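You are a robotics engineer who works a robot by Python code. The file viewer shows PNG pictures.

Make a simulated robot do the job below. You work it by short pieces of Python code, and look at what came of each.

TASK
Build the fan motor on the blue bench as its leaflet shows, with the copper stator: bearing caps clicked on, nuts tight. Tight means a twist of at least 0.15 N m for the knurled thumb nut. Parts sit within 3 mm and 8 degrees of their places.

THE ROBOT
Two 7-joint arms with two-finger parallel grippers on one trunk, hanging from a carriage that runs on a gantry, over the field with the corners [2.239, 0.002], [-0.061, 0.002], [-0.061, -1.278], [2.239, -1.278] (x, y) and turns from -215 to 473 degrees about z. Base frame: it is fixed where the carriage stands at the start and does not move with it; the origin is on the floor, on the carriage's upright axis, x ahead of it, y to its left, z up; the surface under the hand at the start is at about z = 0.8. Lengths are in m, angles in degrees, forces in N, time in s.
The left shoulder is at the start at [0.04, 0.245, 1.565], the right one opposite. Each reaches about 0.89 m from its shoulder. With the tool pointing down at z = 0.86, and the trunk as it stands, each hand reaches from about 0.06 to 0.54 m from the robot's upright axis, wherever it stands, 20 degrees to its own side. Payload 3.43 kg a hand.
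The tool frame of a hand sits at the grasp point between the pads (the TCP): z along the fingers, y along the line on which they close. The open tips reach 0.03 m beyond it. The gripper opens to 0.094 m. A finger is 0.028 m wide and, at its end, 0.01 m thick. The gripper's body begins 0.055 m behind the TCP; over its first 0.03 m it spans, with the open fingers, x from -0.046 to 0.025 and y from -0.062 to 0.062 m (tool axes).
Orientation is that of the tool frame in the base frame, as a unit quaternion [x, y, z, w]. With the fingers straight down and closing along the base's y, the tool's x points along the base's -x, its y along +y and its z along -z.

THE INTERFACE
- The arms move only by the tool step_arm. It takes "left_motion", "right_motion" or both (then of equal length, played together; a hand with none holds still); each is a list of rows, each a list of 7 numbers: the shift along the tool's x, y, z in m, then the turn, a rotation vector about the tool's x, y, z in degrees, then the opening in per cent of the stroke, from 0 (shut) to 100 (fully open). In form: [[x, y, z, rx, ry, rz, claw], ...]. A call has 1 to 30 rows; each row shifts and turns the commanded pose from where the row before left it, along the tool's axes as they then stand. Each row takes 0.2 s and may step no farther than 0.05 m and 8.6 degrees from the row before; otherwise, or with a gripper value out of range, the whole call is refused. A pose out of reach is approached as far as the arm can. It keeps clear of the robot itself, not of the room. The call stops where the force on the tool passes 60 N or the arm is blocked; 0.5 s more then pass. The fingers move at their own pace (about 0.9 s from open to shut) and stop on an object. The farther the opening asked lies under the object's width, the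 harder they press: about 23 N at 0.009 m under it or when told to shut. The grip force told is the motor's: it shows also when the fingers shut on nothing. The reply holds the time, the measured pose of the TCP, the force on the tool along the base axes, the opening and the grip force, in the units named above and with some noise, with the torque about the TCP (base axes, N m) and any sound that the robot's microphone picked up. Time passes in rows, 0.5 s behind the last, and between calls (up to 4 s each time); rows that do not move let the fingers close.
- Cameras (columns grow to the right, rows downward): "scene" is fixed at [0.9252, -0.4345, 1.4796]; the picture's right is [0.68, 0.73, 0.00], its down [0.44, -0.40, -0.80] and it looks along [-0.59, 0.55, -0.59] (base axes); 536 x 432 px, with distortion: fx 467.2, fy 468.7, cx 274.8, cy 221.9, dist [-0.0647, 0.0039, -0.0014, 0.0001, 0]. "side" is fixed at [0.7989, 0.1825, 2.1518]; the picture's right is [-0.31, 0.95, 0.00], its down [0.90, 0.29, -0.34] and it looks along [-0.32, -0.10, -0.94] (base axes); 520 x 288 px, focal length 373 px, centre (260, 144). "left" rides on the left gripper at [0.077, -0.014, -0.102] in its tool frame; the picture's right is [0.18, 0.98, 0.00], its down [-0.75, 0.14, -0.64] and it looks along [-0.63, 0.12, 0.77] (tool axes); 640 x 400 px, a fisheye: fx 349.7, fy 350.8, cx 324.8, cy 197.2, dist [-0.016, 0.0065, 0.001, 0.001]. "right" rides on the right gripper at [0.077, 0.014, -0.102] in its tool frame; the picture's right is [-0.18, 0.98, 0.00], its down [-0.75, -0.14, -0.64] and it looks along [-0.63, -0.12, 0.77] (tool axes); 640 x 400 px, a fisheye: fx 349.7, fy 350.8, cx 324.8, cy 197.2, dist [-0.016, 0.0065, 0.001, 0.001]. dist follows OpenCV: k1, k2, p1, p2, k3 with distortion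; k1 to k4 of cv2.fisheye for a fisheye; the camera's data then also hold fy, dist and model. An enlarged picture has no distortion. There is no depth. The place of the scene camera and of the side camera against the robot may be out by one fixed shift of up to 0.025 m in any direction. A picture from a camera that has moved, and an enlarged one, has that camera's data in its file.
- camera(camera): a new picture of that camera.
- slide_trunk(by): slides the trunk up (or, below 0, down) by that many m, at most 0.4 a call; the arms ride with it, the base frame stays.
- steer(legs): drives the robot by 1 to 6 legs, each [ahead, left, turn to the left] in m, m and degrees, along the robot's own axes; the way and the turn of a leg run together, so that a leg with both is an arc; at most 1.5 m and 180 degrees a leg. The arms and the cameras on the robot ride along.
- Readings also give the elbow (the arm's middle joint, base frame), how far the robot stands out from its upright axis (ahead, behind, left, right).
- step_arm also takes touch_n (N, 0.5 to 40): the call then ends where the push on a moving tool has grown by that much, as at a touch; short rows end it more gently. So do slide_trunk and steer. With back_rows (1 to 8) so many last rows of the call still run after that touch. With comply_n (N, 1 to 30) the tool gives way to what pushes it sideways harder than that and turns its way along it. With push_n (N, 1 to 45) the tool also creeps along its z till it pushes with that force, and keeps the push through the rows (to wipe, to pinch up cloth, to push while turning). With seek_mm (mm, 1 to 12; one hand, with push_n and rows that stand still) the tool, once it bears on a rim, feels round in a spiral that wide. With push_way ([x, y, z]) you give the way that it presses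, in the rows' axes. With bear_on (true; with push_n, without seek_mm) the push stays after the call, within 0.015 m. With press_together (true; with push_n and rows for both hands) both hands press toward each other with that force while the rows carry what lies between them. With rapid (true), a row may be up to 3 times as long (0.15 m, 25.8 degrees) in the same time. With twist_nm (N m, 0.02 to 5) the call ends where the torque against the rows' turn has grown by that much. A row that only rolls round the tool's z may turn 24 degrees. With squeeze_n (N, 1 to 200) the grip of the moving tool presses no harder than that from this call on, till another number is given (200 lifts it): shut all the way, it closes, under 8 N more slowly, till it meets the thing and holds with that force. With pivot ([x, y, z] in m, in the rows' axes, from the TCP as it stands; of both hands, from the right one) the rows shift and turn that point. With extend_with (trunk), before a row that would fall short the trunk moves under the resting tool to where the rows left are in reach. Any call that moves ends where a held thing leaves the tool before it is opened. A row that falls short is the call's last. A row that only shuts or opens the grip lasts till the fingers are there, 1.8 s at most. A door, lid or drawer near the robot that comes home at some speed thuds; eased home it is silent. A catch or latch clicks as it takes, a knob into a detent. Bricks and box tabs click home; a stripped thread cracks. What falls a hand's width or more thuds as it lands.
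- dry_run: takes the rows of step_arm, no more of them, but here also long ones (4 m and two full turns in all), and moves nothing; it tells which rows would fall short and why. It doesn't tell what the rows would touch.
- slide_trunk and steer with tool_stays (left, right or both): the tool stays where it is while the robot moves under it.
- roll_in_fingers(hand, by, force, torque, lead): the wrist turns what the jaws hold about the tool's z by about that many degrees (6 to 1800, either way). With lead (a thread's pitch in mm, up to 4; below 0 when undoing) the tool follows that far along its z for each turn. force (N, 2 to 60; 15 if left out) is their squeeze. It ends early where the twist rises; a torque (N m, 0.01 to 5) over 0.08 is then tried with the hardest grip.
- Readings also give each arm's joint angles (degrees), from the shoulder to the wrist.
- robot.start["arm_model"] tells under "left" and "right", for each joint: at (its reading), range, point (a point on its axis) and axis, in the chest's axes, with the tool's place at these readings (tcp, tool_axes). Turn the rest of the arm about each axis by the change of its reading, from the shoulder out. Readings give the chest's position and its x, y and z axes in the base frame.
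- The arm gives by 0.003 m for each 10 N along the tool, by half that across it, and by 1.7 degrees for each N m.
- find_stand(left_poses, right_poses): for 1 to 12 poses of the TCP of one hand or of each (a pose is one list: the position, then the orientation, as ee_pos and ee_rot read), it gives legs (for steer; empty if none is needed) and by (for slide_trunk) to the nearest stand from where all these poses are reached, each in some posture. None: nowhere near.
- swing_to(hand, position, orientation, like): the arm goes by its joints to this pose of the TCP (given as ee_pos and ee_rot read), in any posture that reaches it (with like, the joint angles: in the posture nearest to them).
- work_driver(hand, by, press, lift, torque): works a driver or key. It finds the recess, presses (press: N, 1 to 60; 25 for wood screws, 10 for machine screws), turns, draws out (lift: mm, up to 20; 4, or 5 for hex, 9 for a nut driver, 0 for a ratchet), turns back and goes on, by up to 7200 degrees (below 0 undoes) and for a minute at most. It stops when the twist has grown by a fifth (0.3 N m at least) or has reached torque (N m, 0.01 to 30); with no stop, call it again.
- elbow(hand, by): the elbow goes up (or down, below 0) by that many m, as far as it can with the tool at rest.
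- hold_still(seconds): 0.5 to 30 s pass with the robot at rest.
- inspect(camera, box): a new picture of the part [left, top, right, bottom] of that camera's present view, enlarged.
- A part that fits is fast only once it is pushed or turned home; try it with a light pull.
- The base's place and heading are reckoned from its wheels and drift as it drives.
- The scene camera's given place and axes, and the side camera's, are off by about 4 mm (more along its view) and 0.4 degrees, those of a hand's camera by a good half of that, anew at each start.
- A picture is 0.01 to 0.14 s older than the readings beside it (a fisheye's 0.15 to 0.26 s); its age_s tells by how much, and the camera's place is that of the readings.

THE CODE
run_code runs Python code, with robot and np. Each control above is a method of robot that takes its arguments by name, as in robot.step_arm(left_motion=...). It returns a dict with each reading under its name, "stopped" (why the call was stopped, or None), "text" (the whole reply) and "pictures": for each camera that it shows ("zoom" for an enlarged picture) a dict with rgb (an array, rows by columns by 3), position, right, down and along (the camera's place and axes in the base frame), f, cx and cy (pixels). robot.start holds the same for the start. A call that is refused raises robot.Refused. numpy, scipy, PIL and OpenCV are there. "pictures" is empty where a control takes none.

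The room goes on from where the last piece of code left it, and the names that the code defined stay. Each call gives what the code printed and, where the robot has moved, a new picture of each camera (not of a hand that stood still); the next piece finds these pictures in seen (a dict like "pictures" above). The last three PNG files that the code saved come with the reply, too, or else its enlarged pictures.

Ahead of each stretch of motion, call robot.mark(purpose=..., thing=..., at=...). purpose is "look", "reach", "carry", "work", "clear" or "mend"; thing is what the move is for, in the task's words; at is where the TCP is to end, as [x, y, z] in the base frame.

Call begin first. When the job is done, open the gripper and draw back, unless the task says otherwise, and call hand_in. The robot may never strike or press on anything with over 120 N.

Request:
begin()

```text
The code runs in /workdir/runs/start0.
time: 0.0
left_ee_pos: [0.2745, 0.2789, 1.0954]
left_ee_rot: [0.0, 1.0, 0.0, 0.0]
left_wrist_force: [0.3, -0.1, -0.3]
left_ft_torque: [-0.01, -0.03, 0.02]
left_opening: 0.094
left_grasp_force: 0.0
left_joint angles: [-26.5, -2.4, 6.2, 127.4, 3.3, -100.8, -9.9]
left_elbow: [-0.0844, 0.2345, 1.2478]
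right_ee_pos: [0.5148, -0.015, 1.055]
right_ee_rot: [0.0, 1.0, 0.0, 0.0]
right_wrist_force: [0.6, -0.1, -0.6]
right_ft_torque: [0.0, 0.02, 0.01]
right_opening: 0.0938
right_grasp_force: 0.1
right_joint angles: [21.5, -10.2, -24.4, 67.8, 1.2, -91.5, 25.1]
right_elbow: [0.1882, -0.1752, 1.267]
trunk travel left (down, up): [-0.718, 0.063]
robot x, y, heading: [-0.0016, -0.0048, 0.1]
stands out: [0.565, 0.148, 0.343, 0.313]
chest position: [0.0002, -0.0009, 1.5641]
chest axes: [[1.0, 0.0, 0.0], [0.0, 1.0, 0.0], [0.0, 0.0, 1.0]]
at 0 s; pictures: scene, right, left, side
```

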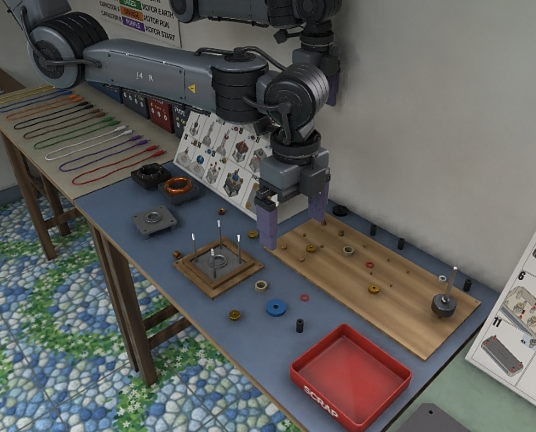

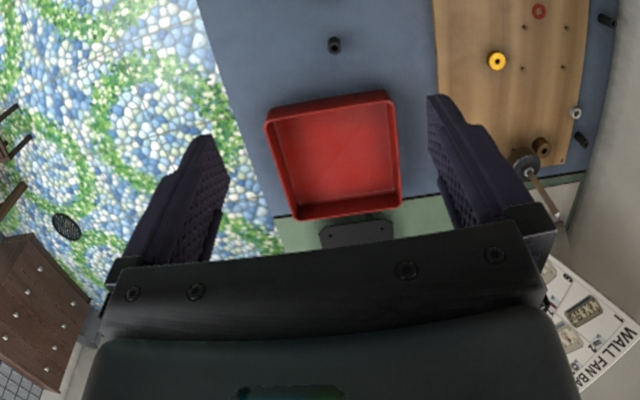

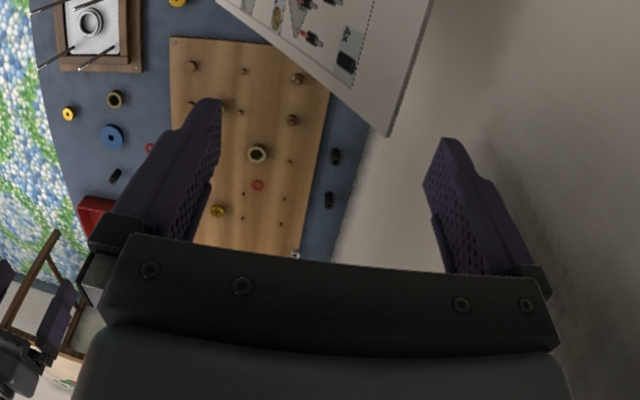

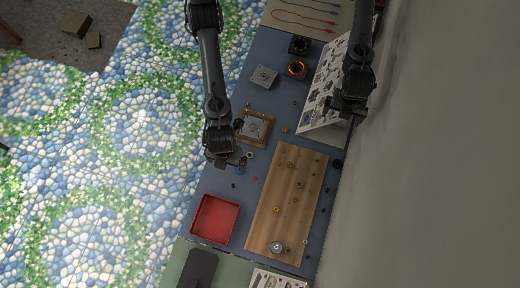

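```python
from PIL import Image
import cv2
print(robot.start.keys())
for k,v in robot.start['pictures'].items():
    print(k,{a:b for a,b in v.items() if a!='rgb'})
def zoom(cam,box,name=None):
    r=robot.inspect(camera=cam,box=box)
    p=r['pictures']['zoom']
    if name: Image.fromarray(p['rgb']).save(name)
    return p
z1=zoom('scene',[165,100,315,230],'a.png')
z2=zoom('side',[285,20,365,140],'b.png')
print(z1['rgb'].shape,z2['rgb'].shape)
print({a:b for a,b in z1.items() if a!='rgb'})
```

```text
dict_keys(['stopped', 'text', 'time', 'left_ee_pos', 'left_ee_rot', 'left_wrist_force', 'left_ft_torque', 'left_opening', 'left_grasp_force', 'left_joint angles', 'left_elbow', 'right_ee_pos', 'right_ee_rot', 'right_wrist_force', 'right_ft_torque', 'right_opening', 'right_grasp_force', 'right_joint angles', 'right_elbow', 'trunk travel left (down, up)', 'robot x, y, heading', 'stands out', 'chest position', 'chest axes', 'pictures', 'arm_model'])
scene {'position': array([ 0.9252, -0.4345,  1.4796]), 'right': array([0.6808, 0.7325, 0.    ]), 'down': array([ 0.4352, -0.4045, -0.8044]), 'along': array([-0.5892,  0.5476, -0.5941]), 'f': 467.2, 'cx': 274.8, 'cy': 221.9, 'fy': 468.7, 'dist': array([-0.0647,  0.0039, -0.0014,  0.0001,  0.    ]), 'model': 'radial', 'age_s': 0.067}
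right {'position': array([ 0.4362, -0.0026,  1.1574]), 'right': array([1.847e-01, 9.828e-01, 5.000e-04]), 'down': array([ 0.753 , -0.1419,  0.6426]), 'along': array([ 0.6316, -0.1184, -0.7662]), 'f': 349.7, 'cx': 324.8, 'cy': 197.2, 'fy': 350.8, 'dist': array([-0.016 ,  0.0065,  0.001 ,  0.001 ]), 'model': 'fisheye', 'age_s': 0.193}
left {'position': array([0.1979, 0.2656, 1.1987]), 'right': array([-0.1846,  0.9828,  0.002 ]), 'down': array([0.7537, 0.1403, 0.642 ]), 'along': array([ 0.6308,  0.12  , -0.7667]), 'f': 349.7, 'cx': 324.8, 'cy': 197.2, 'fy': 350.8, 'dist': array([-0.016 ,  0.0065,  0.001 ,  0.001 ]), 'model': 'fisheye', 'age_s': 0.194}
side {'position': array([0.7989, 0.1825, 2.1518]), 'right': array([-0.3075,  0.9516,  0.    ]), 'down': array([ 0.8952,  0.2893, -0.339 ]), 'along': array([-0.3226, -0.1042, -0.9408]), 'f': 373.2, 'cx': 260.0, 'cy': 144.0, 'age_s': 0.057}
(434, 536, 3) (288, 520, 3)
{'position': array([ 0.9252, -0.4345,  1.4796]), 'right': array([0.6808, 0.7325, 0.    ]), 'down': array([ 0.4352, -0.4045, -0.8044]), 'along': array([-0.5892,  0.5476, -0.5941]), 'f': 1554.1, 'cx': 384.8, 'cy': 406.8, 'age_s': 0.067}
at 0 s; pictures: a.png, b.png
```

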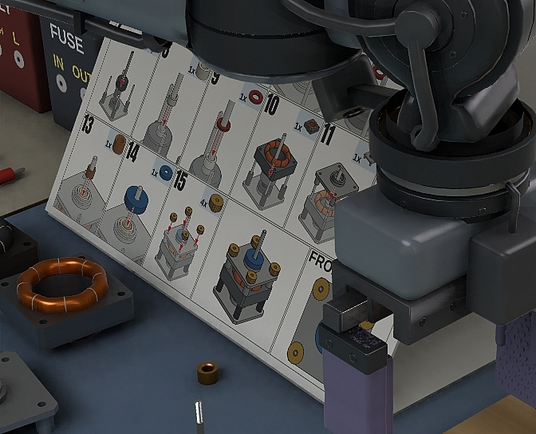

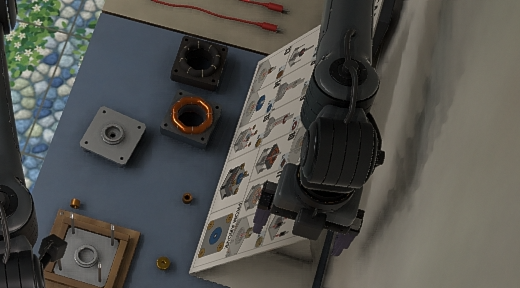

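```python
z1=zoom('scene',[165,200,285,300],'a.png')
z2=zoom('scene',[215,260,335,360],'b.png')
z3=zoom('scene',[260,195,400,310],'c.png')
```

```text
at 0 s; pictures: a.png, b.png, c.png
```

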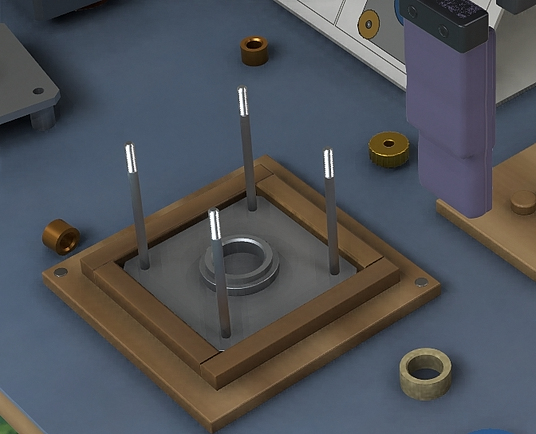

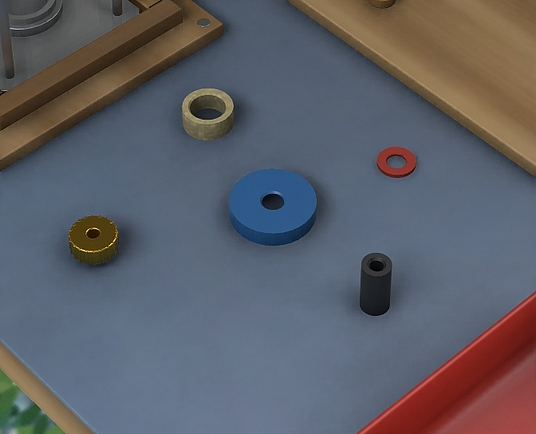

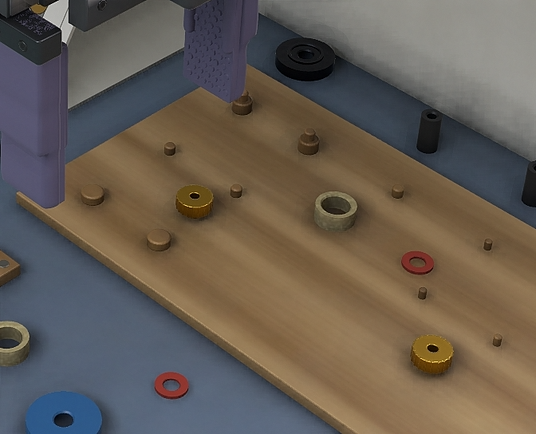

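```python
z1=zoom('scene',[375,230,485,330],'a.png')
z2=zoom('scene',[115,150,235,250],'b.png')
z3=zoom('side',[190,135,370,270],'c.png')
```

```text
at 0 s; pictures: a.png, b.png, c.png
```

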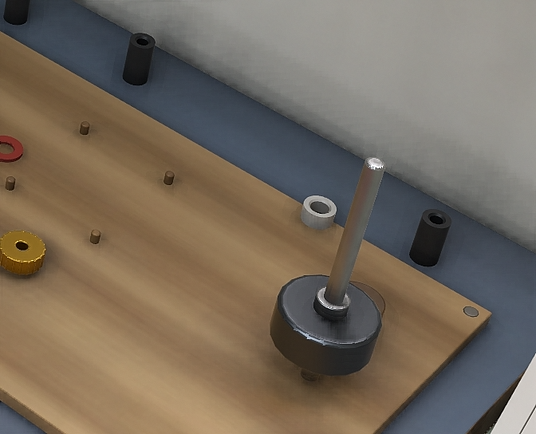

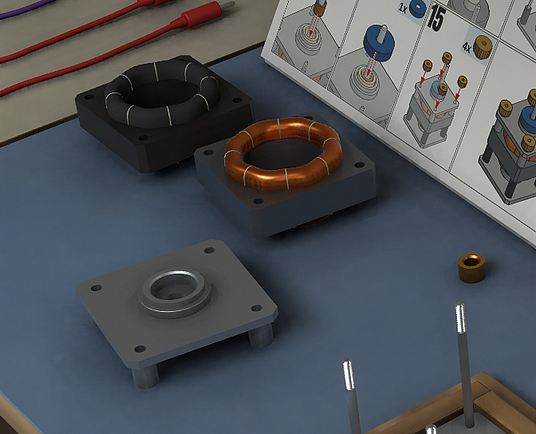

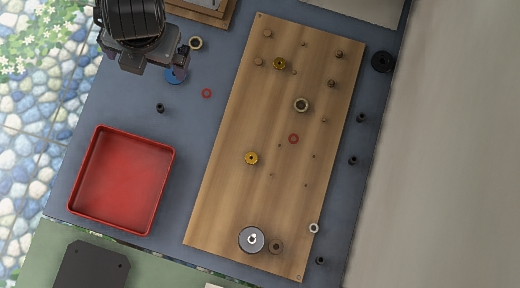

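```python
from scipy.spatial.transform import Rotation as Rot
np.set_printoptions(precision=4,suppress=True,linewidth=160)
def ray(p,u,v):
    m=p.get('model'); f=p['f']; fy=p.get('fy',f)
    if m=='fisheye':
        K=np.array([[f,0,p['cx']],[0,fy,p['cy']],[0,0,1.]])
        x,y=cv2.fisheye.undistortPoints(np.array([[[u,v]]],float),K,np.array(p['dist'],float))[0,0]
    elif m=='radial':
        K=np.array([[f,0,p['cx']],[0,fy,p['cy']],[0,0,1.]])
        x,y=cv2.undistortPoints(np.array([[[u,v]]],float),K,np.array(p['dist'],float))[0,0]
    else:
        x=(u-p['cx'])/f; y=(v-p['cy'])/fy
    d=np.array(p['along'])+x*np.array(p['right'])+y*np.array(p['down'])
    return np.array(p['position'],float),d/np.linalg.norm(d)
def onz(p,u,v,z):
    o,d=ray(p,u,v); return o+d*(z-o[2])/d[2]
def proj(p,P):
    P=np.atleast_2d(np.array(P,float))-p['position']
    c=np.stack([P@p['right'],P@p['down'],P@p['along']],1)
    m=p.get('model'); f=p['f']; fy=p.get('fy',f)
    K=np.array([[f,0,p['cx']],[0,fy,p['cy']],[0,0,1.]])
    if m=='fisheye':
        r=np.hypot(c[:,0],c[:,1]); th=np.arctan2(r,c[:,2]); k=p['dist']
        td=th*(1+k[0]*th**2+k[1]*th**4+k[2]*th**6+k[3]*th**8)
        s=td/np.maximum(r,1e-12)
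        return np.stack([f*c[:,0]*s+p['cx'],fy*c[:,1]*s+p['cy']],1)
    if m=='radial':
        return cv2.projectPoints(c,np.zeros(3),np.zeros(3),K,np.array(p['dist'],float))[0][:,0]
    return np.stack([f*c[:,0]/c[:,2]+p['cx'],fy*c[:,1]/c[:,2]+p['cy']],1)
def tri(*obs):
    A=np.zeros((3,3));b=np.zeros(3);R=[]
    for p,u,v in obs:
        o,d=ray(p,u,v);M=np.eye(3)-np.outer(d,d);A+=M;b+=M@o;R.append((o,M))
    X=np.linalg.solve(A,b)
    return X,[round(float(np.linalg.norm(M@(X-o))),4) for o,M in R]
S0=robot.start['pictures']
sc,sd,L0,R0=S0['scene'],S0['side'],S0['left'],S0['right']
print('nut board', tri((R0,497,60),(L0,218,210)), tri((sc,374,288),(sd,276,209)))
print('spacer', tri((R0,334,43),(L0,116,174)), tri((sc,299.5,321),(sd,233,185)))
print('red washer', tri((R0,539,11),(L0,258,185)), tri((sc,370,265),(sd,296,200)))
for n,(u,v) in dict(jig=(219,264),copper=(178,186),black=(150,172),top=(153,217),bush1=(222,212),bush2=(178,255),nut1=(252,234),nut2=(235,315),felt=(261,286),blue=(275,308),red=(305,298),sp=(299.5,330),blk=(340,210),sp2=(373,233),sp3=(401,247),sp4=(467,290),rotor=(441,316),leafL=(174,163),leafR=(255,222),bench1=(75,200),bench2=(490,288),tray=(350,380)).items():
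    print(n,onz(sc,u,v,0.8))
print(robot.start['arm_model'])
```

```text
nut board (array([0.5686, 0.1674, 0.8105]), [0.0036, 0.0036]) (array([0.564 , 0.1669, 0.8197]), [0.005, 0.005])
spacer (array([ 0.5317, -0.008 ,  0.8054]), [0.0037, 0.0037]) (array([ 0.5281, -0.0075,  0.8258]), [0.0033, 0.0033])
red washer (array([0.5139, 0.2259, 0.8033]), [0.0041, 0.0041]) (array([0.5089, 0.2264, 0.8093]), [0.0053, 0.0053])
jig [ 0.2813 -0.0026  0.8   ]
copper [-0.0502  0.1099  0.8   ]
black [-0.1696  0.0927  0.8   ]
top [ 0.0295 -0.0168  0.8   ]
bush1 [0.1299 0.1228 0.8   ]
bush2 [ 0.1948 -0.0519  0.8   ]
nut1 [0.2497 0.1197 0.8   ]
nut2 [ 0.4202 -0.0703  0.8   ]
felt [0.3948 0.0195 0.8   ]
blue [ 0.4594 -0.0011  0.8   ]
red [0.4807 0.0615 0.8   ]
sp [ 0.5314 -0.0054  0.8   ]
blk [0.3268 0.3476 0.8   ]
sp2 [0.4428 0.3328 0.8   ]
sp3 [0.5191 0.338  0.8   ]
sp4 [0.6951 0.3218 0.8   ]
rotor [0.6958 0.2193 0.8   ]
leafL [-0.1665  0.1723  0.8   ]
leafR [0.2185 0.1561 0.8   ]
bench1 [-0.1797 -0.1297  0.8   ]
bench2 [0.7258 0.3625 0.8   ]
tray [ 0.6668 -0.0207  0.8   ]
{'left': {'at': [-26.46, -2.42, 6.23, 127.38, 3.29, -100.84, -9.89], 'range': [[-66.0, 170.0], [-23.0, 147.0], [-147.0, 147.0], [2.0, 144.0], [-84.0, 84.0], [-115.0, 115.0], [-172.0, 172.0]], 'point': [[0.04, 0.1732, 0.0], [0.04, 0.2462, 0.0], [-0.0053, 0.2419, -0.0909], [-0.0831, 0.2353, -0.317], [0.1989, 0.2679, -0.2946], [0.2745, 0.2811, -0.2799], [0.2746, 0.2811, -0.3349]], 'axis': [[0.0, -1.0, 0.0], [0.8952, 0.0, -0.4456], [0.4452, 0.0422, 0.8944], [0.1158, -0.9932, -0.0108], [-0.1853, -0.0323, 0.9822], [0.1717, -0.9851, 0.0], [0.0, 0.0, 1.0]], 'slides': [False, False, False, False, False, False, False], 'tcp': [0.2746, 0.2811, -0.4699], 'tool_axes': [[-1.0, 0.0, 0.0], [0.0, 1.0, 0.0], [0.0, 0.0, -1.0]]}, 'right': {'at':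 [21.54, -10.22, -24.37, 67.79, 1.22, -91.52, 25.08], 'range': [[-66.0, 170.0], [-23.0, 147.0], [-147.0, 147.0], [2.0, 144.0], [-84.0, 84.0], [-115.0, 115.0], [-172.0, 172.0]], 'point': [[0.04, -0.1732, 0.0], [0.04, -0.2462, 0.0], [0.0767, -0.2281, -0.093], [0.1881, -0.1734, -0.2975], [0.4425, -0.0476, -0.3212], [0.5132, -0.0145, -0.3192], [0.5133, -0.0146, -0.3742]], 'axis': [[0.0, -1.0, 0.0], [-0.9301, 0.0, -0.3672], [0.3614, 0.1774, -0.9154], [0.4432, -0.8964, 0.0012], [0.0244, 0.0107, -0.9996], [0.4239, -0.9057, 0.0006], [0.0004, -0.0005, -1.0]], 'slides': [False, False, False, False, False, False, False], 'tcp': [0.5133, -0.0146, -0.5092], 'tool_axes': [[-1.0, -0.0001, -0.0004], [-0.0001, 1.0, -0.0005], [0.0004, -0.0005, -1.0]]}}
at 0 s; pictures: none, as the robot has not moved
```

```python
z=zoom('side',[285,95,385,150],'a.png')
z2=zoom('left',[200,0,460,162],'b.png')
def down(yaw):
    # tool pointing down; yaw 0 = start orientation (tool x along -X, y along +Y)
    return Rot.from_euler('z',yaw,degrees=True)*Rot.from_quat([0,1,0,0])
q90=list(down(90).as_quat())
rp=[list(p)+q90 for p in [(0.28,0,0.83),(0.28,0,1.0),(0.33,0.345,0.82),(0.695,0.32,0.82),(0.42,-0.07,0.82),(0.66,0.24,1.0)]]
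lp=[list(p)+q90 for p in [(0.28,0,0.83),(0.28,0,1.0),(-0.05,0.11,0.82),(0.195,-0.05,0.82)]]
print(robot.find_stand(left_poses=lp,right_poses=rp)['text'])
for uv in [(340,195),(400,228),(470,272)]: print(onz(sc,*uv,0.8))
for uv in [(352,140),(335,210),(318,270)]: print(onz(sd,*uv,0.8))
for uv in [(375,130),(332,255)]: print(onz(L0,*uv,0.8))
for uv in [(617,20),(590,165)]: print(onz(R0,*uv,0.8))
```

```text
legs: [[0.225, 0.0, 0.0], [0.0, 0.0, 90.0]]
by: -0.1
[0.2814 0.4005 0.8   ]
[0.4755 0.3966 0.8   ]
[0.6719 0.377  0.8   ]
[0.2104 0.3661 0.8   ]
[0.4935 0.3692 0.8   ]
[0.7116 0.3636 0.8   ]
[0.4019 0.3713 0.8   ]
[0.6525 0.3646 0.8   ]
[0.5163 0.3523 0.8   ]
[0.743  0.3557 0.8   ]
at 0 s; pictures: scene, side, a.png, b.png
```

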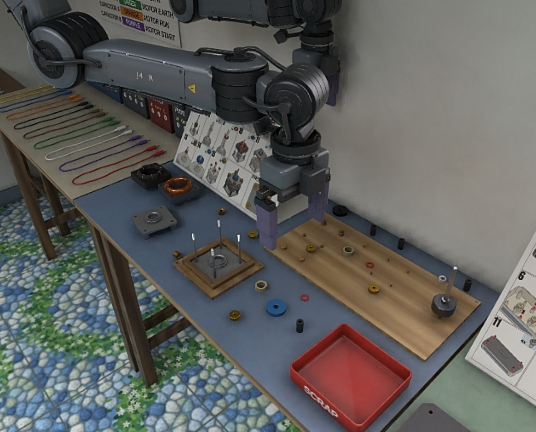

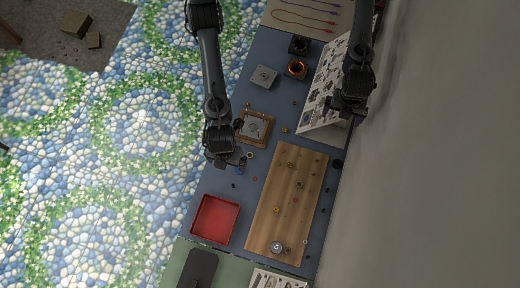

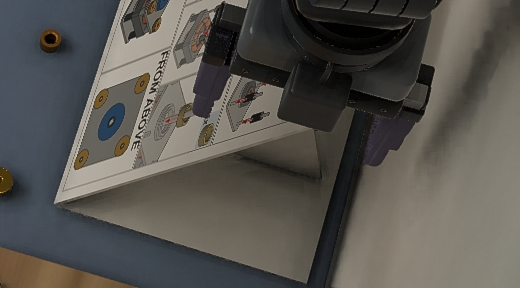

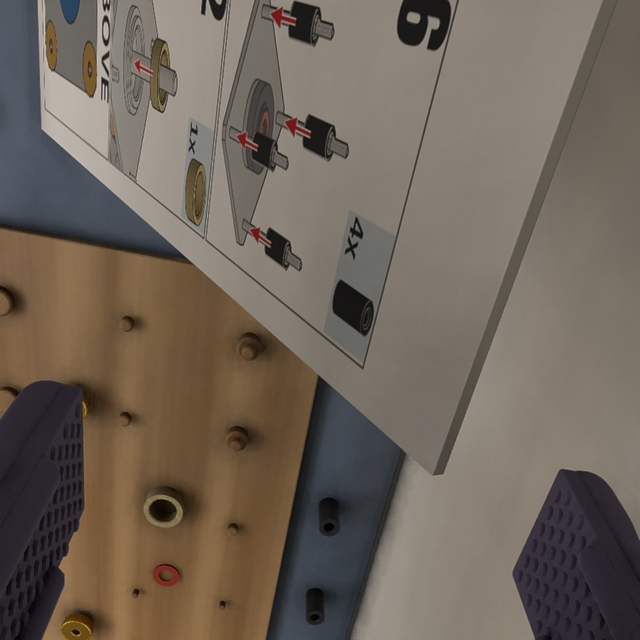

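```python
from scipy.optimize import least_squares
AM=robot.start['arm_model']
def fk(h,q,full=False):
    m=AM[h];R=np.eye(3);t=np.zeros(3);pts=[]
    for i in range(7):
        a=np.array(m['axis'][i]);a=a/np.linalg.norm(a);p=np.array(m['point'][i])
        pts.append(R@p+t)
        Ri=Rot.from_rotvec(a*np.radians(q[i]-m['at'][i])).as_matrix()
        t=t+R@(p-Ri@p);R=R@Ri
    P=R@np.array(m['tcp'])+t;M=R@np.array(m['tool_axes']).T
    return (P,M,pts) if full else (P,M)
def ik(h,P,Rm,chest,head,q0=None):
    Rc=Rot.from_euler('z',head,degrees=True).as_matrix()
    Pc=Rc.T@(np.array(P)-chest);Mc=Rc.T@Rm
    rg=np.array(AM[h]['range']);q0=np.array(AM[h]['at'] if q0 is None else q0,float)
    def f(q):
        p,M=fk(h,q);return np.r_[(p-Pc)*1000,Rot.from_matrix(M@Mc.T).as_rotvec()*300,(q-q0)*0.003]
    s=least_squares(f,np.clip(q0,rg[:,0]+3,rg[:,1]-3),bounds=(rg[:,0]+2,rg[:,1]-2))
    return s.x,np.linalg.norm(s.fun[:6])
o,d=ray(L0,388,137)
for x in (0.22,0.24,0.26): print(o+d*(x-o[0])/d[0])
D90=down(90).as_matrix()
for ch in ([0.33,-0.2,1.40],[0.33,-0.2,1.35],[0.33,-0.25,1.35]):
    print(ch)
    for h,ps in (('right',rp),('left',lp)):
        for p in ps:
            q,e=ik(h,p[:3],D90,np.array(ch),90);print(h,p[:3],q.round(0),round(e,1))
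```

```text
[0.22   0.2788 1.1569]
[0.24   0.2907 1.119 ]
[0.26   0.3026 1.0812]
[0.33, -0.2, 1.4]
right [0.28, 0, 0.83] [ -4.   8. -64.  97.  15. -89.  49.] 0.0
right [0.28, 0, 1.0] [  -3.    6.  -61.  122.   -0. -113.   62.] 11.7
right [0.33, 0.345, 0.82] [ 33. -15. -21.  37.   1. -73.  25.] 0.0
right [0.695, 0.32, 0.82] [ 19.   7.  13.  62. -18. -81.   3.] 0.0
right [0.42, -0.07, 0.82] [-21.  28. -56. 115.  18. -80.  43.] 0.0
right [0.66, 0.24, 1.0] [   5.    1.   12.  109.   -0. -113.  -12.] 7.9
left [0.28, 0, 0.83] [-14.  17. -54. 109.  24. -86.  32.] 0.0
left [0.28, 0, 1.0] [ -14.   16.  -49.  135.   -0. -113.   51.] 3.3
left [-0.05, 0.11, 0.82] [-13.  -7.  26. 101.  -4. -86. -23.] 0.0
left [0.195, -0.05, 0.82] [-33.  20. -39. 116.  32. -77.  12.] 0.0
[0.33, -0.2, 1.35]
right [0.28, 0, 0.83] [ -3.   9. -65. 106.  11. -97.  55.] 0.0
right [0.28, 0, 1.0] [  -4.    7.  -61.  127.   -0. -113.   62.] 44.1
right [0.33, 0.345, 0.82] [ 29. -14. -22.  52.   1. -84.  25.] 0.0
right [0.695, 0.32, 0.82] [ 17.   5.  16.  72. -15. -91.  -1.] 0.0
right [0.42, -0.07, 0.82] [-19.  32. -59. 124.  12. -87.  52.] 0.0
right [0.66, 0.24, 1.0] [   5.    1.   12.  113.   -0. -113.  -12.] 40.8
left [0.28, 0, 0.83] [-14.  20. -52. 118.   9. -94.  46.] 0.0
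left [0.28, 0, 1.0] [ -15.   18.  -48.  141.   -0. -113.   51.] 34.4
left [-0.05, 0.11, 0.82] [-14.  -7.  25. 110.   0. -94. -26.] 0.0
left [0.195, -0.05, 0.82] [-30.  29. -43. 126.  16. -85.  34.] 0.0
[0.33, -0.25, 1.35]
right [0.28, 0, 0.83] [ -2.   5. -58. 102.   9. -97.  48.] 0.0
right [0.28, 0, 1.0] [  -2.    3.  -55.  123.   -0. -113.   55.] 44.2
right [0.33, 0.345, 0.82] [ 45. -17. -17.  26.  -0. -73.  24.] 0.0
right [0.695, 0.32, 0.82] [ 27.   8.  12.  58. -15. -86.   1.] 0.0
right [0.42, -0.07, 0.82] [-21.  24. -47. 121.   8. -89.  43.] 0.0
right [0.66, 0.24, 1.0] [  14.    3.   10.  103.   -0. -113.  -11.] 32.1
left [0.28, 0, 0.83] [-12.  13. -45. 113.   9. -95.  37.] 0.0
left [0.28, 0, 1.0] [ -13.   11.  -42.  136.   -0. -113.   43.] 40.1
left [-0.05, 0.11, 0.82] [ -7.  -3.  22. 103.   0. -95. -23.] 0.0
left [0.195, -0.05, 0.82] [-28.  20. -34. 122.  11. -88.  27.] 0.0
at 0 s; pictures: none, as the robot has not moved
```

```python
def armpts(h,q,chest,head):
    Rc=Rot.from_euler('z',head,degrees=True).as_matrix()
    P,M,pts=fk(h,q,True)
    return [Rc@p+chest for p in [pts[1],pts[3],pts[5],P]]
leaf=np.array([[-0.1665,0.172,0.8],[0.2185,0.156,0.8],[0.235,0.29,1.12],[-0.15,0.305,1.12]])
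ims=[]
for (bx,by,hd) in [(0.33,-0.21,0),(0.33,-0.25,45),(0.33,-0.25,90)]:
    row=[]
    for cam in (sc,sd):
        im=cam['rgb'].copy()//2
        cv2.polylines(im,[proj(cam,leaf).astype(np.int32)],True,(255,255,0),1)
        for h,c in (('left',(0,255,0)),('right',(255,0,0))):
            pts=armpts(h,AM[h]['at'],np.array([bx,by,1.564]),hd)
            for a,b in zip(pts[:-1],pts[1:]):
                for s in np.linspace(0,1,10):
                    P=a+(b-a)*s;dd=(P-cam['position'])@cam['along']
                    if dd>0.05:
                        x=(P-cam['position'])
                        uv=(cam['f']*(x@cam['right'])/dd+cam['cx'],cam['f']*(x@cam['down'])/dd+cam['cy'])
                        cv2.circle(im,(int(uv[0]),int(uv[1])),int(cam['f']*0.06/dd),c,1)
        row.append(cv2.resize(im,(400,int(400*im.shape[0]/im.shape[1]))))
    ims.append(np.vstack(row))
Image.fromarray(np.hstack(ims)).save('a.png')
```

```text
at 0 s; pictures: a.png
```

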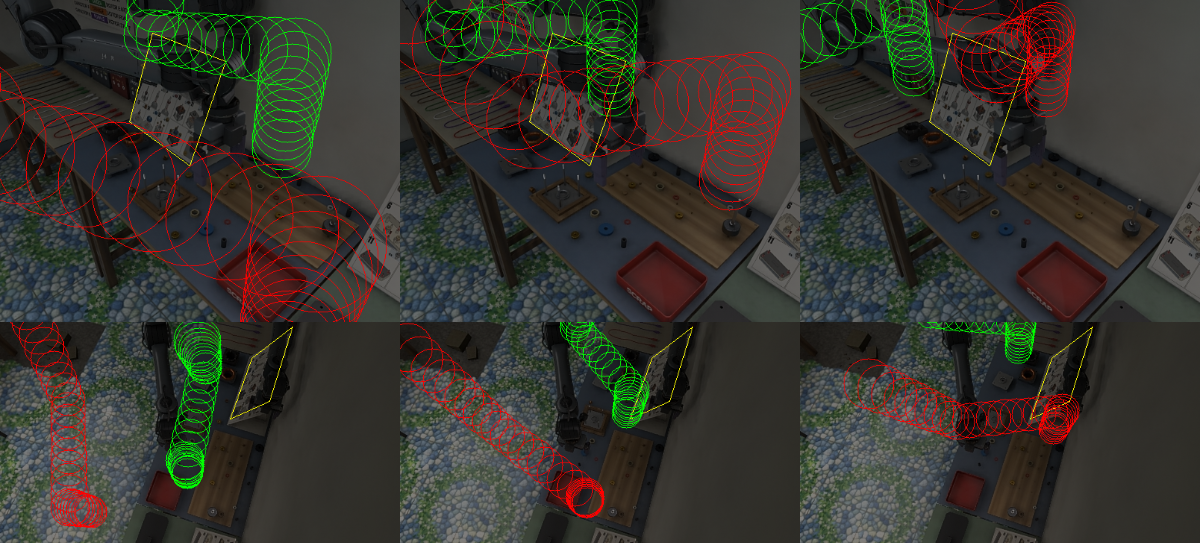

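```python
robot.mark(purpose='reach',thing='stand in front of the blue bench',at=[0.845,-0.26,1.055])
r=robot.steer(legs=[[0.33,-0.245,0]])
print(r['text'])
z1=zoom('scene',[170,40,315,160],'a.png')
z2=zoom('side',[285,0,400,140],'b.png')
```

```text
time: 2.6
left_ee_pos: [0.593, 0.0405, 1.0953]
left_ee_rot: [-0.004, 1.0, 0.0, 0.0]
left_wrist_force: [0.3, -0.2, -1.1]
left_ft_torque: [0.03, 0.01, -0.01]
left_opening: 0.094
left_grasp_force: 0.0
left_joint angles: [-26.5, -2.4, 6.2, 127.4, 3.3, -100.9, -9.9]
left_elbow: [0.2363, -0.0068, 1.2475]
right_ee_pos: [0.8353, -0.2547, 1.0553]
right_ee_rot: [-0.005, 1.0, 0.001, 0.0]
right_wrist_force: [1.2, 0.4, -0.5]
right_ft_torque: [-0.02, -0.01, -0.02]
right_opening: 0.0938
right_grasp_force: 0.1
right_joint angles: [21.5, -10.2, -24.4, 67.8, 1.2, -91.5, 25.1]
right_elbow: [0.5099, -0.415, 1.2652]
trunk travel left (down, up): [-0.718, 0.063]
robot x, y, heading: [0.324, -0.2444, 0.1]
stands out: [0.564, 0.148, 0.343, 0.313]
chest position: [0.3216, -0.2439, 1.5644]
chest axes: [[1.0, 0.0077, -0.0002], [-0.0077, 1.0, 0.0001], [0.0002, -0.0001, 1.0]]
at 3 s; pictures: scene, right, left, side, a.png, b.png
```

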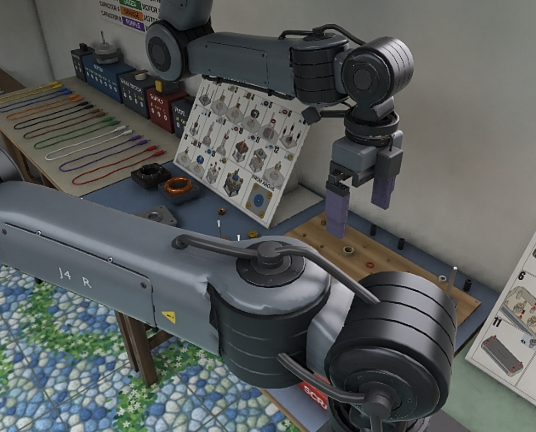

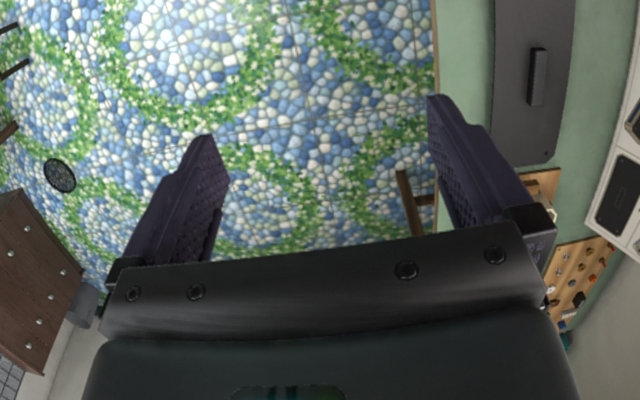

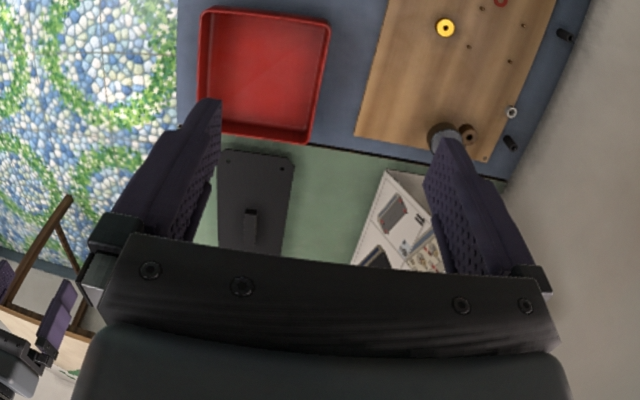

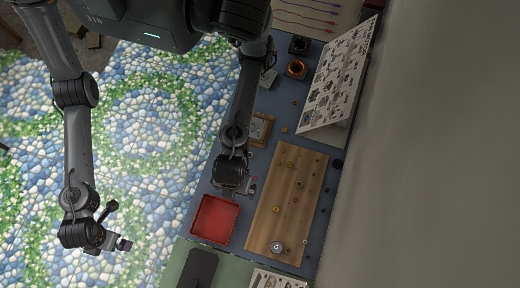

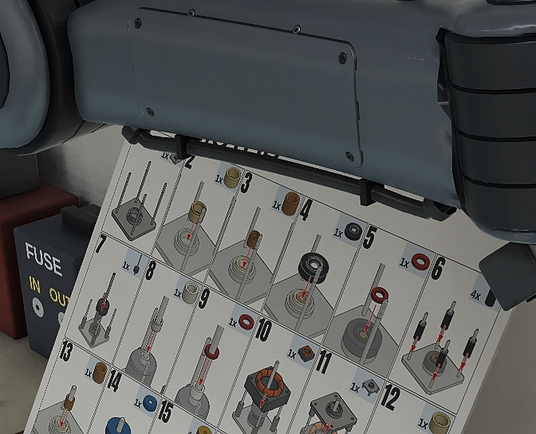

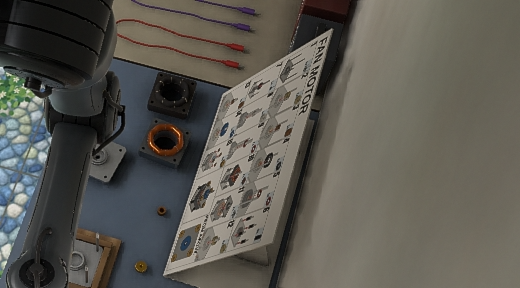

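```python
TL=tri((z1,135,95),(z2,333,30))
print(tri((z2,165,275),(sc,266,229)), tri((z2,272,243),(sc,323,112)))
BL=onz(z2,233,88,0.803);BR=onz(z2,165,275,0.803);print(BL,BR)
tiles=[]
for x0 in (170,210,245):
    for y0 in (70,115,160):
        tiles.append(zoom('scene',[x0,y0,x0+85,y0+70]))
def rectify(tiles,O,ex,ey,W,H,res):
    u,v=np.meshgrid(np.arange(int(W/res))*res,np.arange(int(H/res))*res)
    P=(O+u[...,None]*ex+v[...,None]*ey).reshape(-1,3)
    acc=np.zeros(u.shape+(3,));w=np.zeros(u.shape)
    for t in tiles:
        uv=proj(t,P).reshape(u.shape+(2,)).astype(np.float32)
        h_,w_=t['rgb'].shape[:2]
        m=(uv[...,0]>1)&(uv[...,0]<w_-2)&(uv[...,1]>1)&(uv[...,1]<h_-2)
        acc+=cv2.remap(t['rgb'],uv[...,0],uv[...,1],cv2.INTER_CUBIC)*m[...,None];w+=m
    return (acc/np.maximum(w,1)[...,None])
BLs=onz(sc,173,163,0.803);BRs=onz(sc,265,229,0.803)
ex=(BRs-BLs)/np.linalg.norm(BRs-BLs);print(BLs,BRs)
up=np.array([0,np.sin(np.radians(25)),np.cos(np.radians(25))]);up-=ex*(up@ex);up/=np.linalg.norm(up)
M=rectify(tiles,BLs+up*0.33-ex*0.02,ex,-up,0.48,0.34,0.00025)
M=np.clip(M*1.5,0,255).astype(np.uint8);print(M.shape)
Image.fromarray(M).save('a.png')
```

```text
(array([0.2547, 0.1558, 0.8005]), [0.0033, 0.0033]) (array([0.2677, 0.3083, 1.0619]), [0.0127, 0.0127])
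[-0.1903  0.1733  0.803 ] [0.2526 0.1541 0.803 ]
[-0.1637  0.1675  0.803 ] [0.2591 0.1526 0.803 ]
(1360, 1920, 3)
at 3 s; pictures: a.png
```

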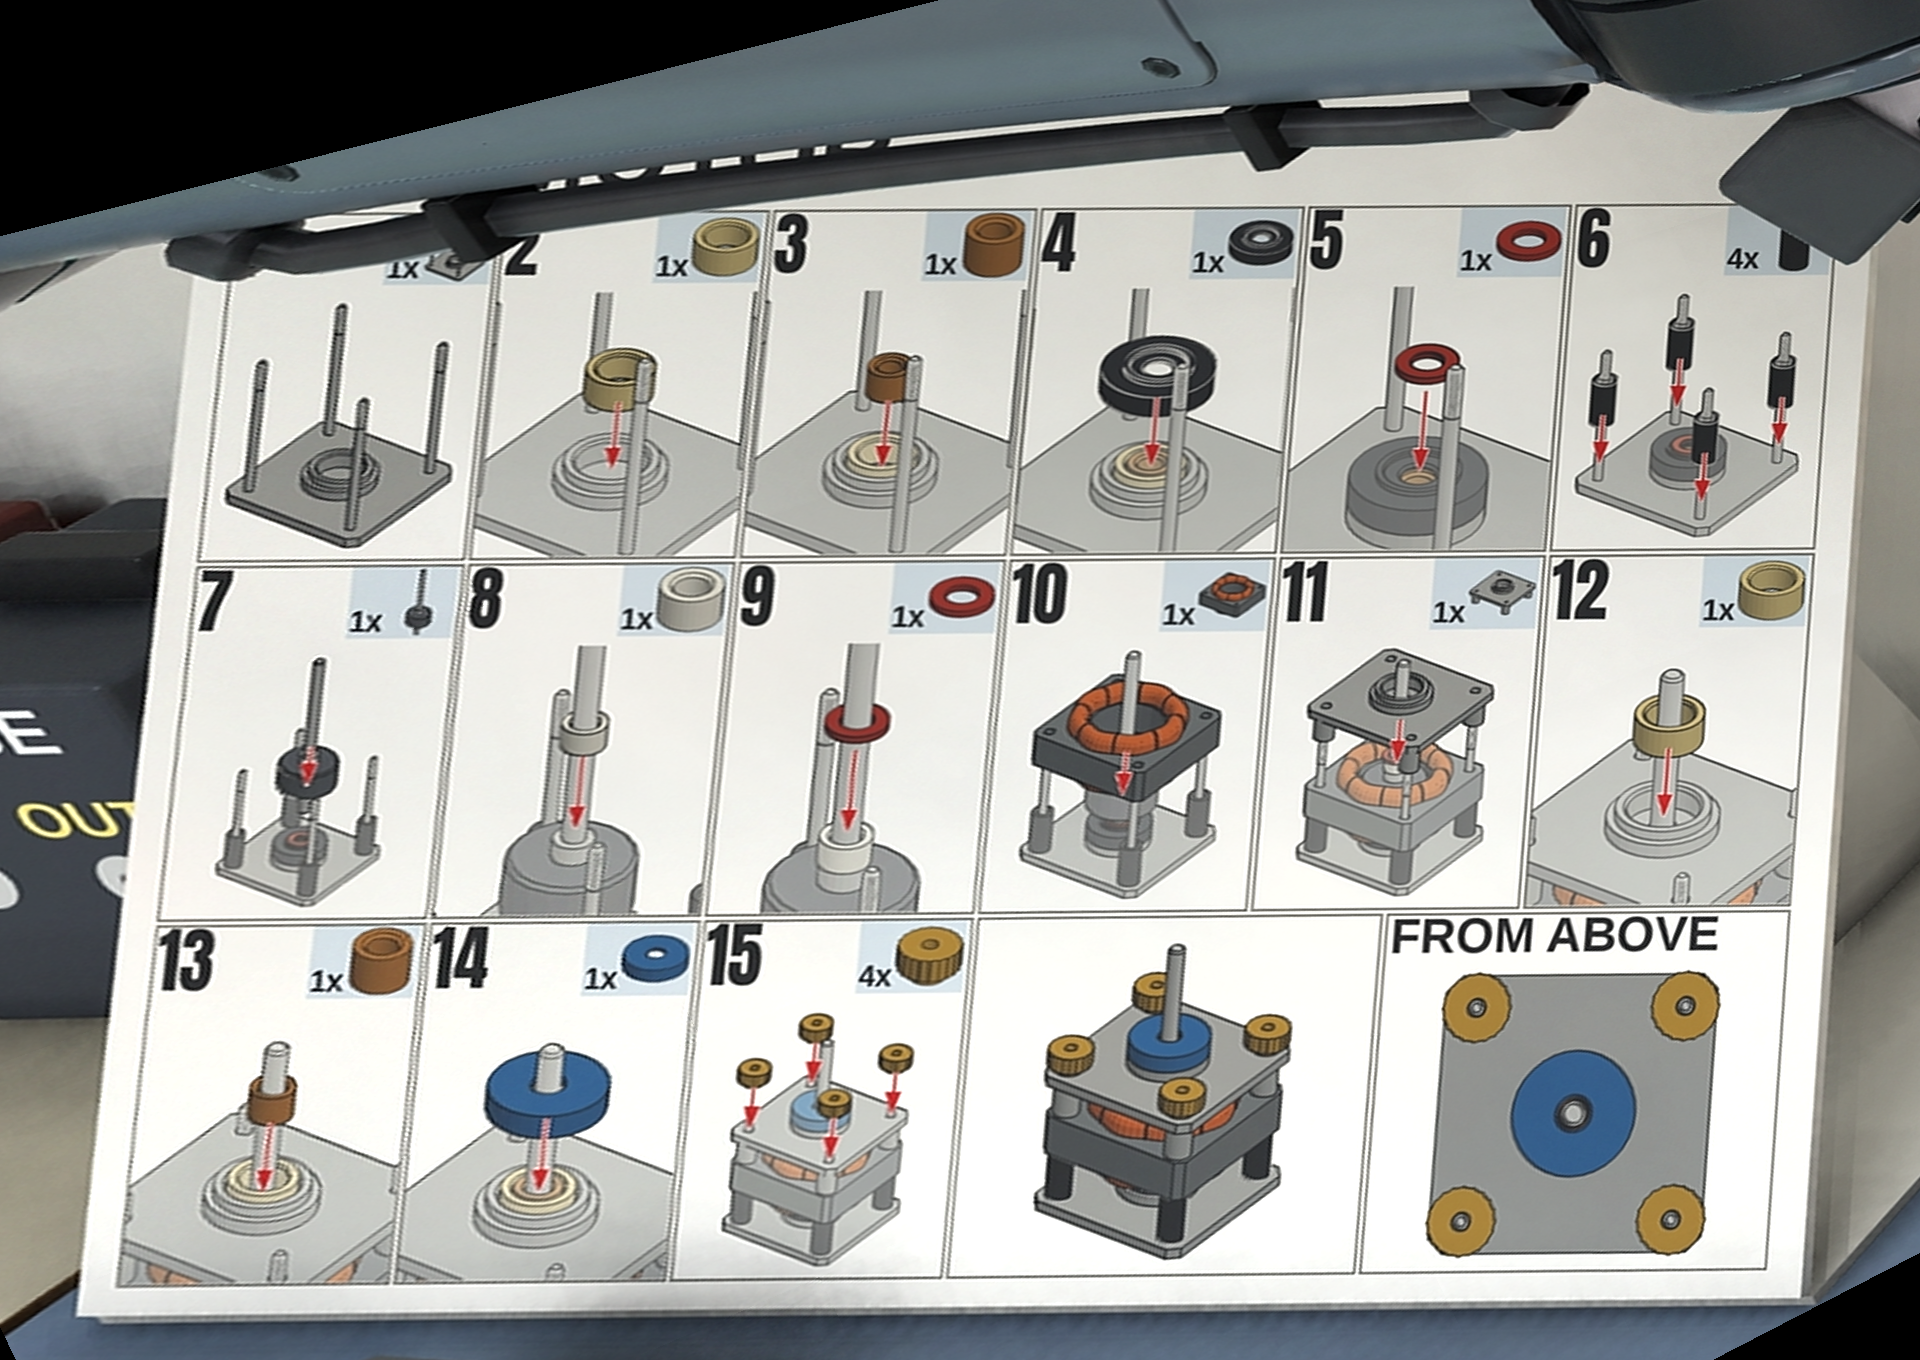

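```python
Image.fromarray(M).save('leaflet.png')
P1=dict(seen)
za=zoom('left',[470,0,640,200],'a.png')
zb=zoom('side',[300,140,380,200],'b.png')
zc=zoom('side',[255,195,345,275],'c.png')
```

```text
at 3 s; pictures: a.png, b.png, c.png
```

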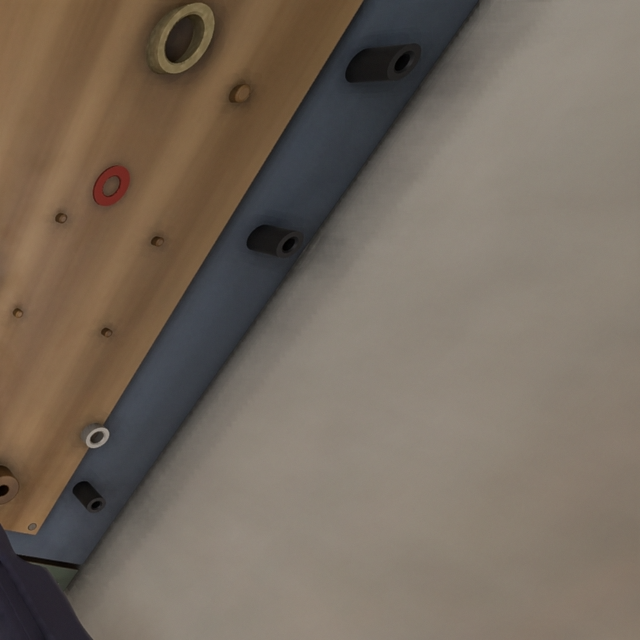

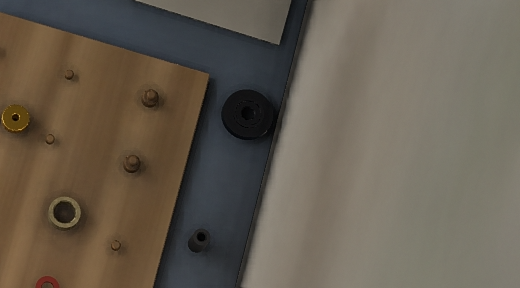

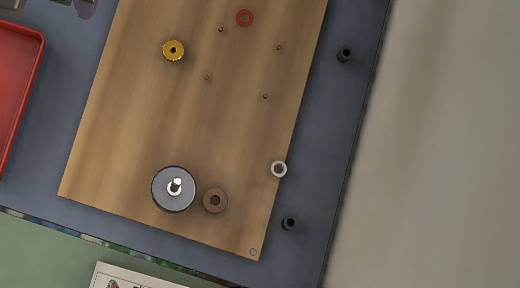

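```python
from scipy.ndimage import gaussian_filter as gf
L1=P1['left'];sc1=P1['scene'];sd1=P1['side']
def wallview(p,y,x0=0.35,x1=0.75,z0=0.88,z1=1.12,res=0.002):
    X,Z=np.meshgrid(np.arange(x0,x1,res),np.arange(z1,z0,-res))
    uv=proj(p,np.stack([X.ravel(),np.full(X.size,y),Z.ravel()],1)).reshape(X.shape+(2,)).astype(np.float32)
    g=cv2.remap(p['rgb'].astype(np.float32).mean(2),uv[...,0],uv[...,1],cv2.INTER_LINEAR)
    return g
def bp(g): 
    l=np.log(g+1);return gf(l,2)-gf(l,12)
for y in np.arange(0.36,0.50,0.01):
    a=bp(wallview(sc,y,0.45,0.7,0.95,1.12));b=bp(wallview(sd1,y,0.45,0.7,0.95,1.12));c=bp(wallview(R0,y,0.45,0.7,0.95,1.12))
    print(round(y,3),np.corrcoef(a.ravel(),b.ravel())[0,1].round(2))
ims=[wallview(p,0.40,0.2,0.9,0.8,1.2) for p in (sc,sd1,L0,L1)]
ims=[np.clip(128+bp(i)*2500,0,255) for i in ims]
Image.fromarray(np.vstack([np.hstack(ims[:2]),np.hstack(ims[2:])]).astype(np.uint8)).resize((1400,800)).save('a.png')
```

```text
0.36 0.34
0.37 0.26
0.38 0.19
0.39 0.08
0.4 -0.07
0.41 0.02
0.42 0.05
0.43 0.0
0.44 -0.02
0.45 -0.03
0.46 0.08
0.47 0.11
0.48 0.06
0.49 0.04
0.5 0.07
at 3 s; pictures: a.png
```

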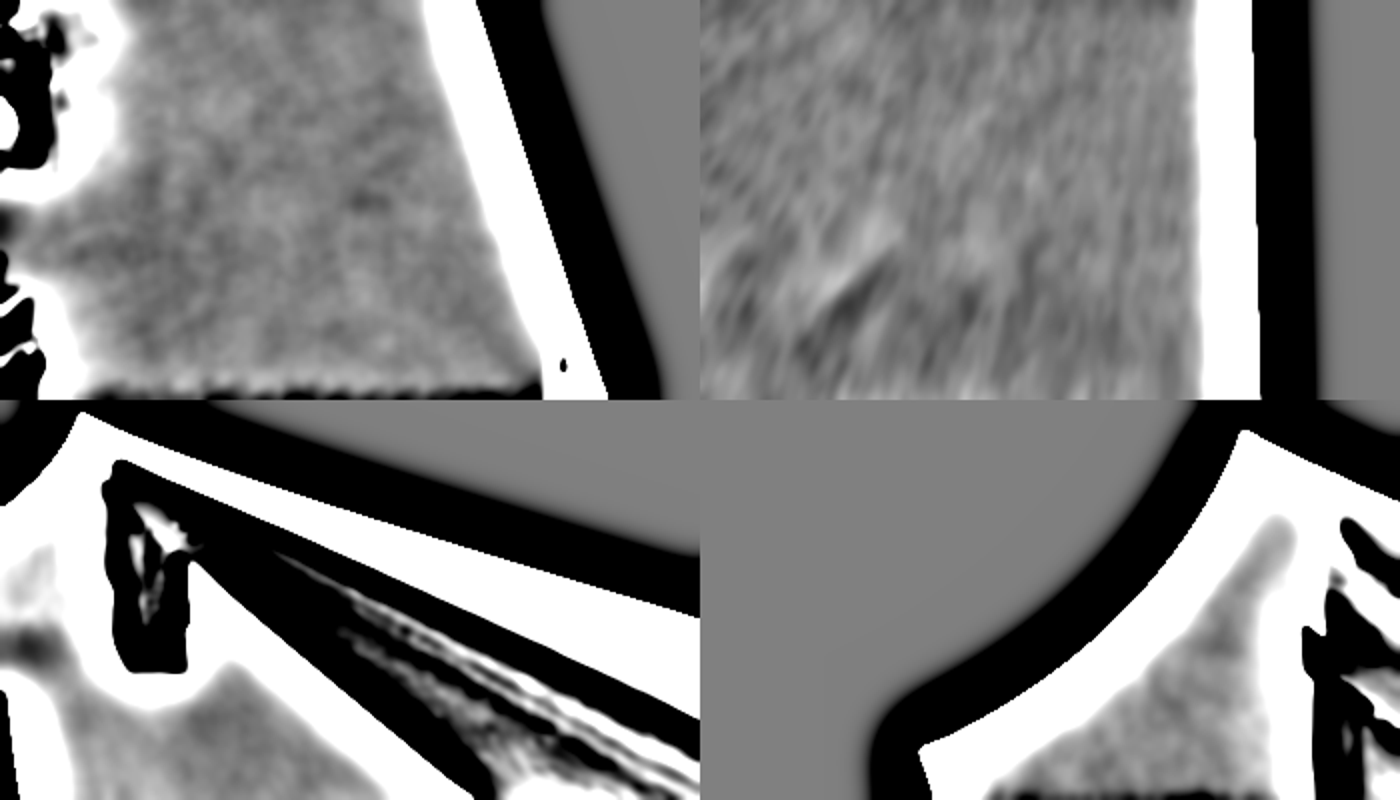

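```python
from scipy.spatial.transform import Slerp
ST={'r':r}
def upd(r):
    ST['r']=r; return r
def pose(h,r=None):
    r=r or ST['r']; return np.array(r[h+'_ee_pos'],float),Rot.from_quat(r[h+'_ee_rot'])
def brief(r,hs=('left','right')):
    s='t=%.1f stopped=%s'%(r['time'],r['stopped'])
    for h in hs:
        s+='\n %s pos %s rot %s F %s T %s open %.4f grip %.1f q %s'%(h,r[h+'_ee_pos'],r[h+'_ee_rot'],r[h+'_wrist_force'],r[h+'_ft_torque'],r[h+'_opening'],r[h+'_grasp_force'],r[h+'_joint angles'])
    known=('time','left_','right_','trunk travel','robot x','stands out','chest')
    for l in r['text'].split('\n'):
        if l.strip() and not l.startswith(known): s+='\n > '+l
    print(s)
def rows_from(poses,claws):
    rows=[]
    for (p0,R0_),(p1,R1_),c in zip(poses[:-1],poses[1:],claws):
        rows.append([float(x) for x in np.r_[R0_.inv().apply(p1-p0),np.degrees((R0_.inv()*R1_).as_rotvec()),c]])
    return rows
p,Rr=pose('right')
n=7;s=(1-np.cos(np.linspace(0,np.pi,n+1)))/2*0.4+np.linspace(0,1,n+1)*0.6
tgt=p+np.array([-0.245,-0.07,0.05])
rows=rows_from([(p+(tgt-p)*a,Rr) for a in s],np.linspace(100,50,n))
print(robot.dry_run(right_motion=rows)['text'])
robot.mark(purpose='reach',thing='first felt ring',at=[0.40,0.025,0.97])
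r=upd(robot.step_arm(right_motion=rows));brief(r)
r=upd(robot.steer(legs=[[0,0,89.6]]));print(r['text'])
```

```text
every row is in reach
t=4.5 stopped=None
 left pos [0.5952, 0.0397, 1.0952] rot [-0.004, 1.0, 0.0, 0.0] F [-0.6, -0.9, 0.0] T [-0.01, -0.01, -0.01] open 0.0940 grip 0.0 q [-26.4, -2.4, 6.2, 127.4, 3.3, -100.8, -9.9]
 right pos [0.5885, -0.3248, 1.1052] rot [-0.004, 1.0, 0.001, 0.003] F [0.6, 0.1, 0.1] T [-0.03, 0.0, -0.04] open 0.0475 grip 0.0 q [-14.3, 12.3, -36.5, 123.5, 3.8, -104.4, 34.6]
 > right joints allow a turn about the tool's z of: [160.0, -20.0]
time: 8.5
left_ee_pos: [0.0372, 0.0261, 1.0945]
left_ee_rot: [0.711, -0.703, 0.0, 0.0]
left_wrist_force: [-0.2, 0.9, 0.3]
left_ft_torque: [0.03, -0.04, 0.0]
left_opening: 0.094
left_grasp_force: 0.0
left_joint angles: [-26.5, -2.5, 6.3, 127.4, 3.3, -100.8, -10.0]
left_elbow: [0.0872, -0.3304, 1.2468]
right_ee_pos: [0.4006, 0.0233, 1.1056]
right_ee_rot: [0.712, -0.703, -0.001, -0.001]
right_wrist_force: [1.1, 0.4, 0.2]
right_ft_torque: [0.03, -0.01, -0.02]
right_opening: 0.0475
right_grasp_force: 0.1
right_joint angles: [-14.1, 12.1, -36.4, 123.3, 3.8, -104.6, 34.5]
right_elbow: [0.6218, -0.2565, 1.232]
trunk travel left (down, up): [-0.718, 0.063]
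robot x, y, heading: [0.3218, -0.2428, 90.7]
stands out: [0.32, 0.148, 0.343, 0.373]
chest position: [0.3229, -0.2442, 1.5645]
chest axes: [[-0.0128, 0.9999, 0.0], [-0.9999, -0.0128, 0.0001], [0.0001, 0.0, 1.0]]
at 8 s; pictures: scene, right, left, side
```

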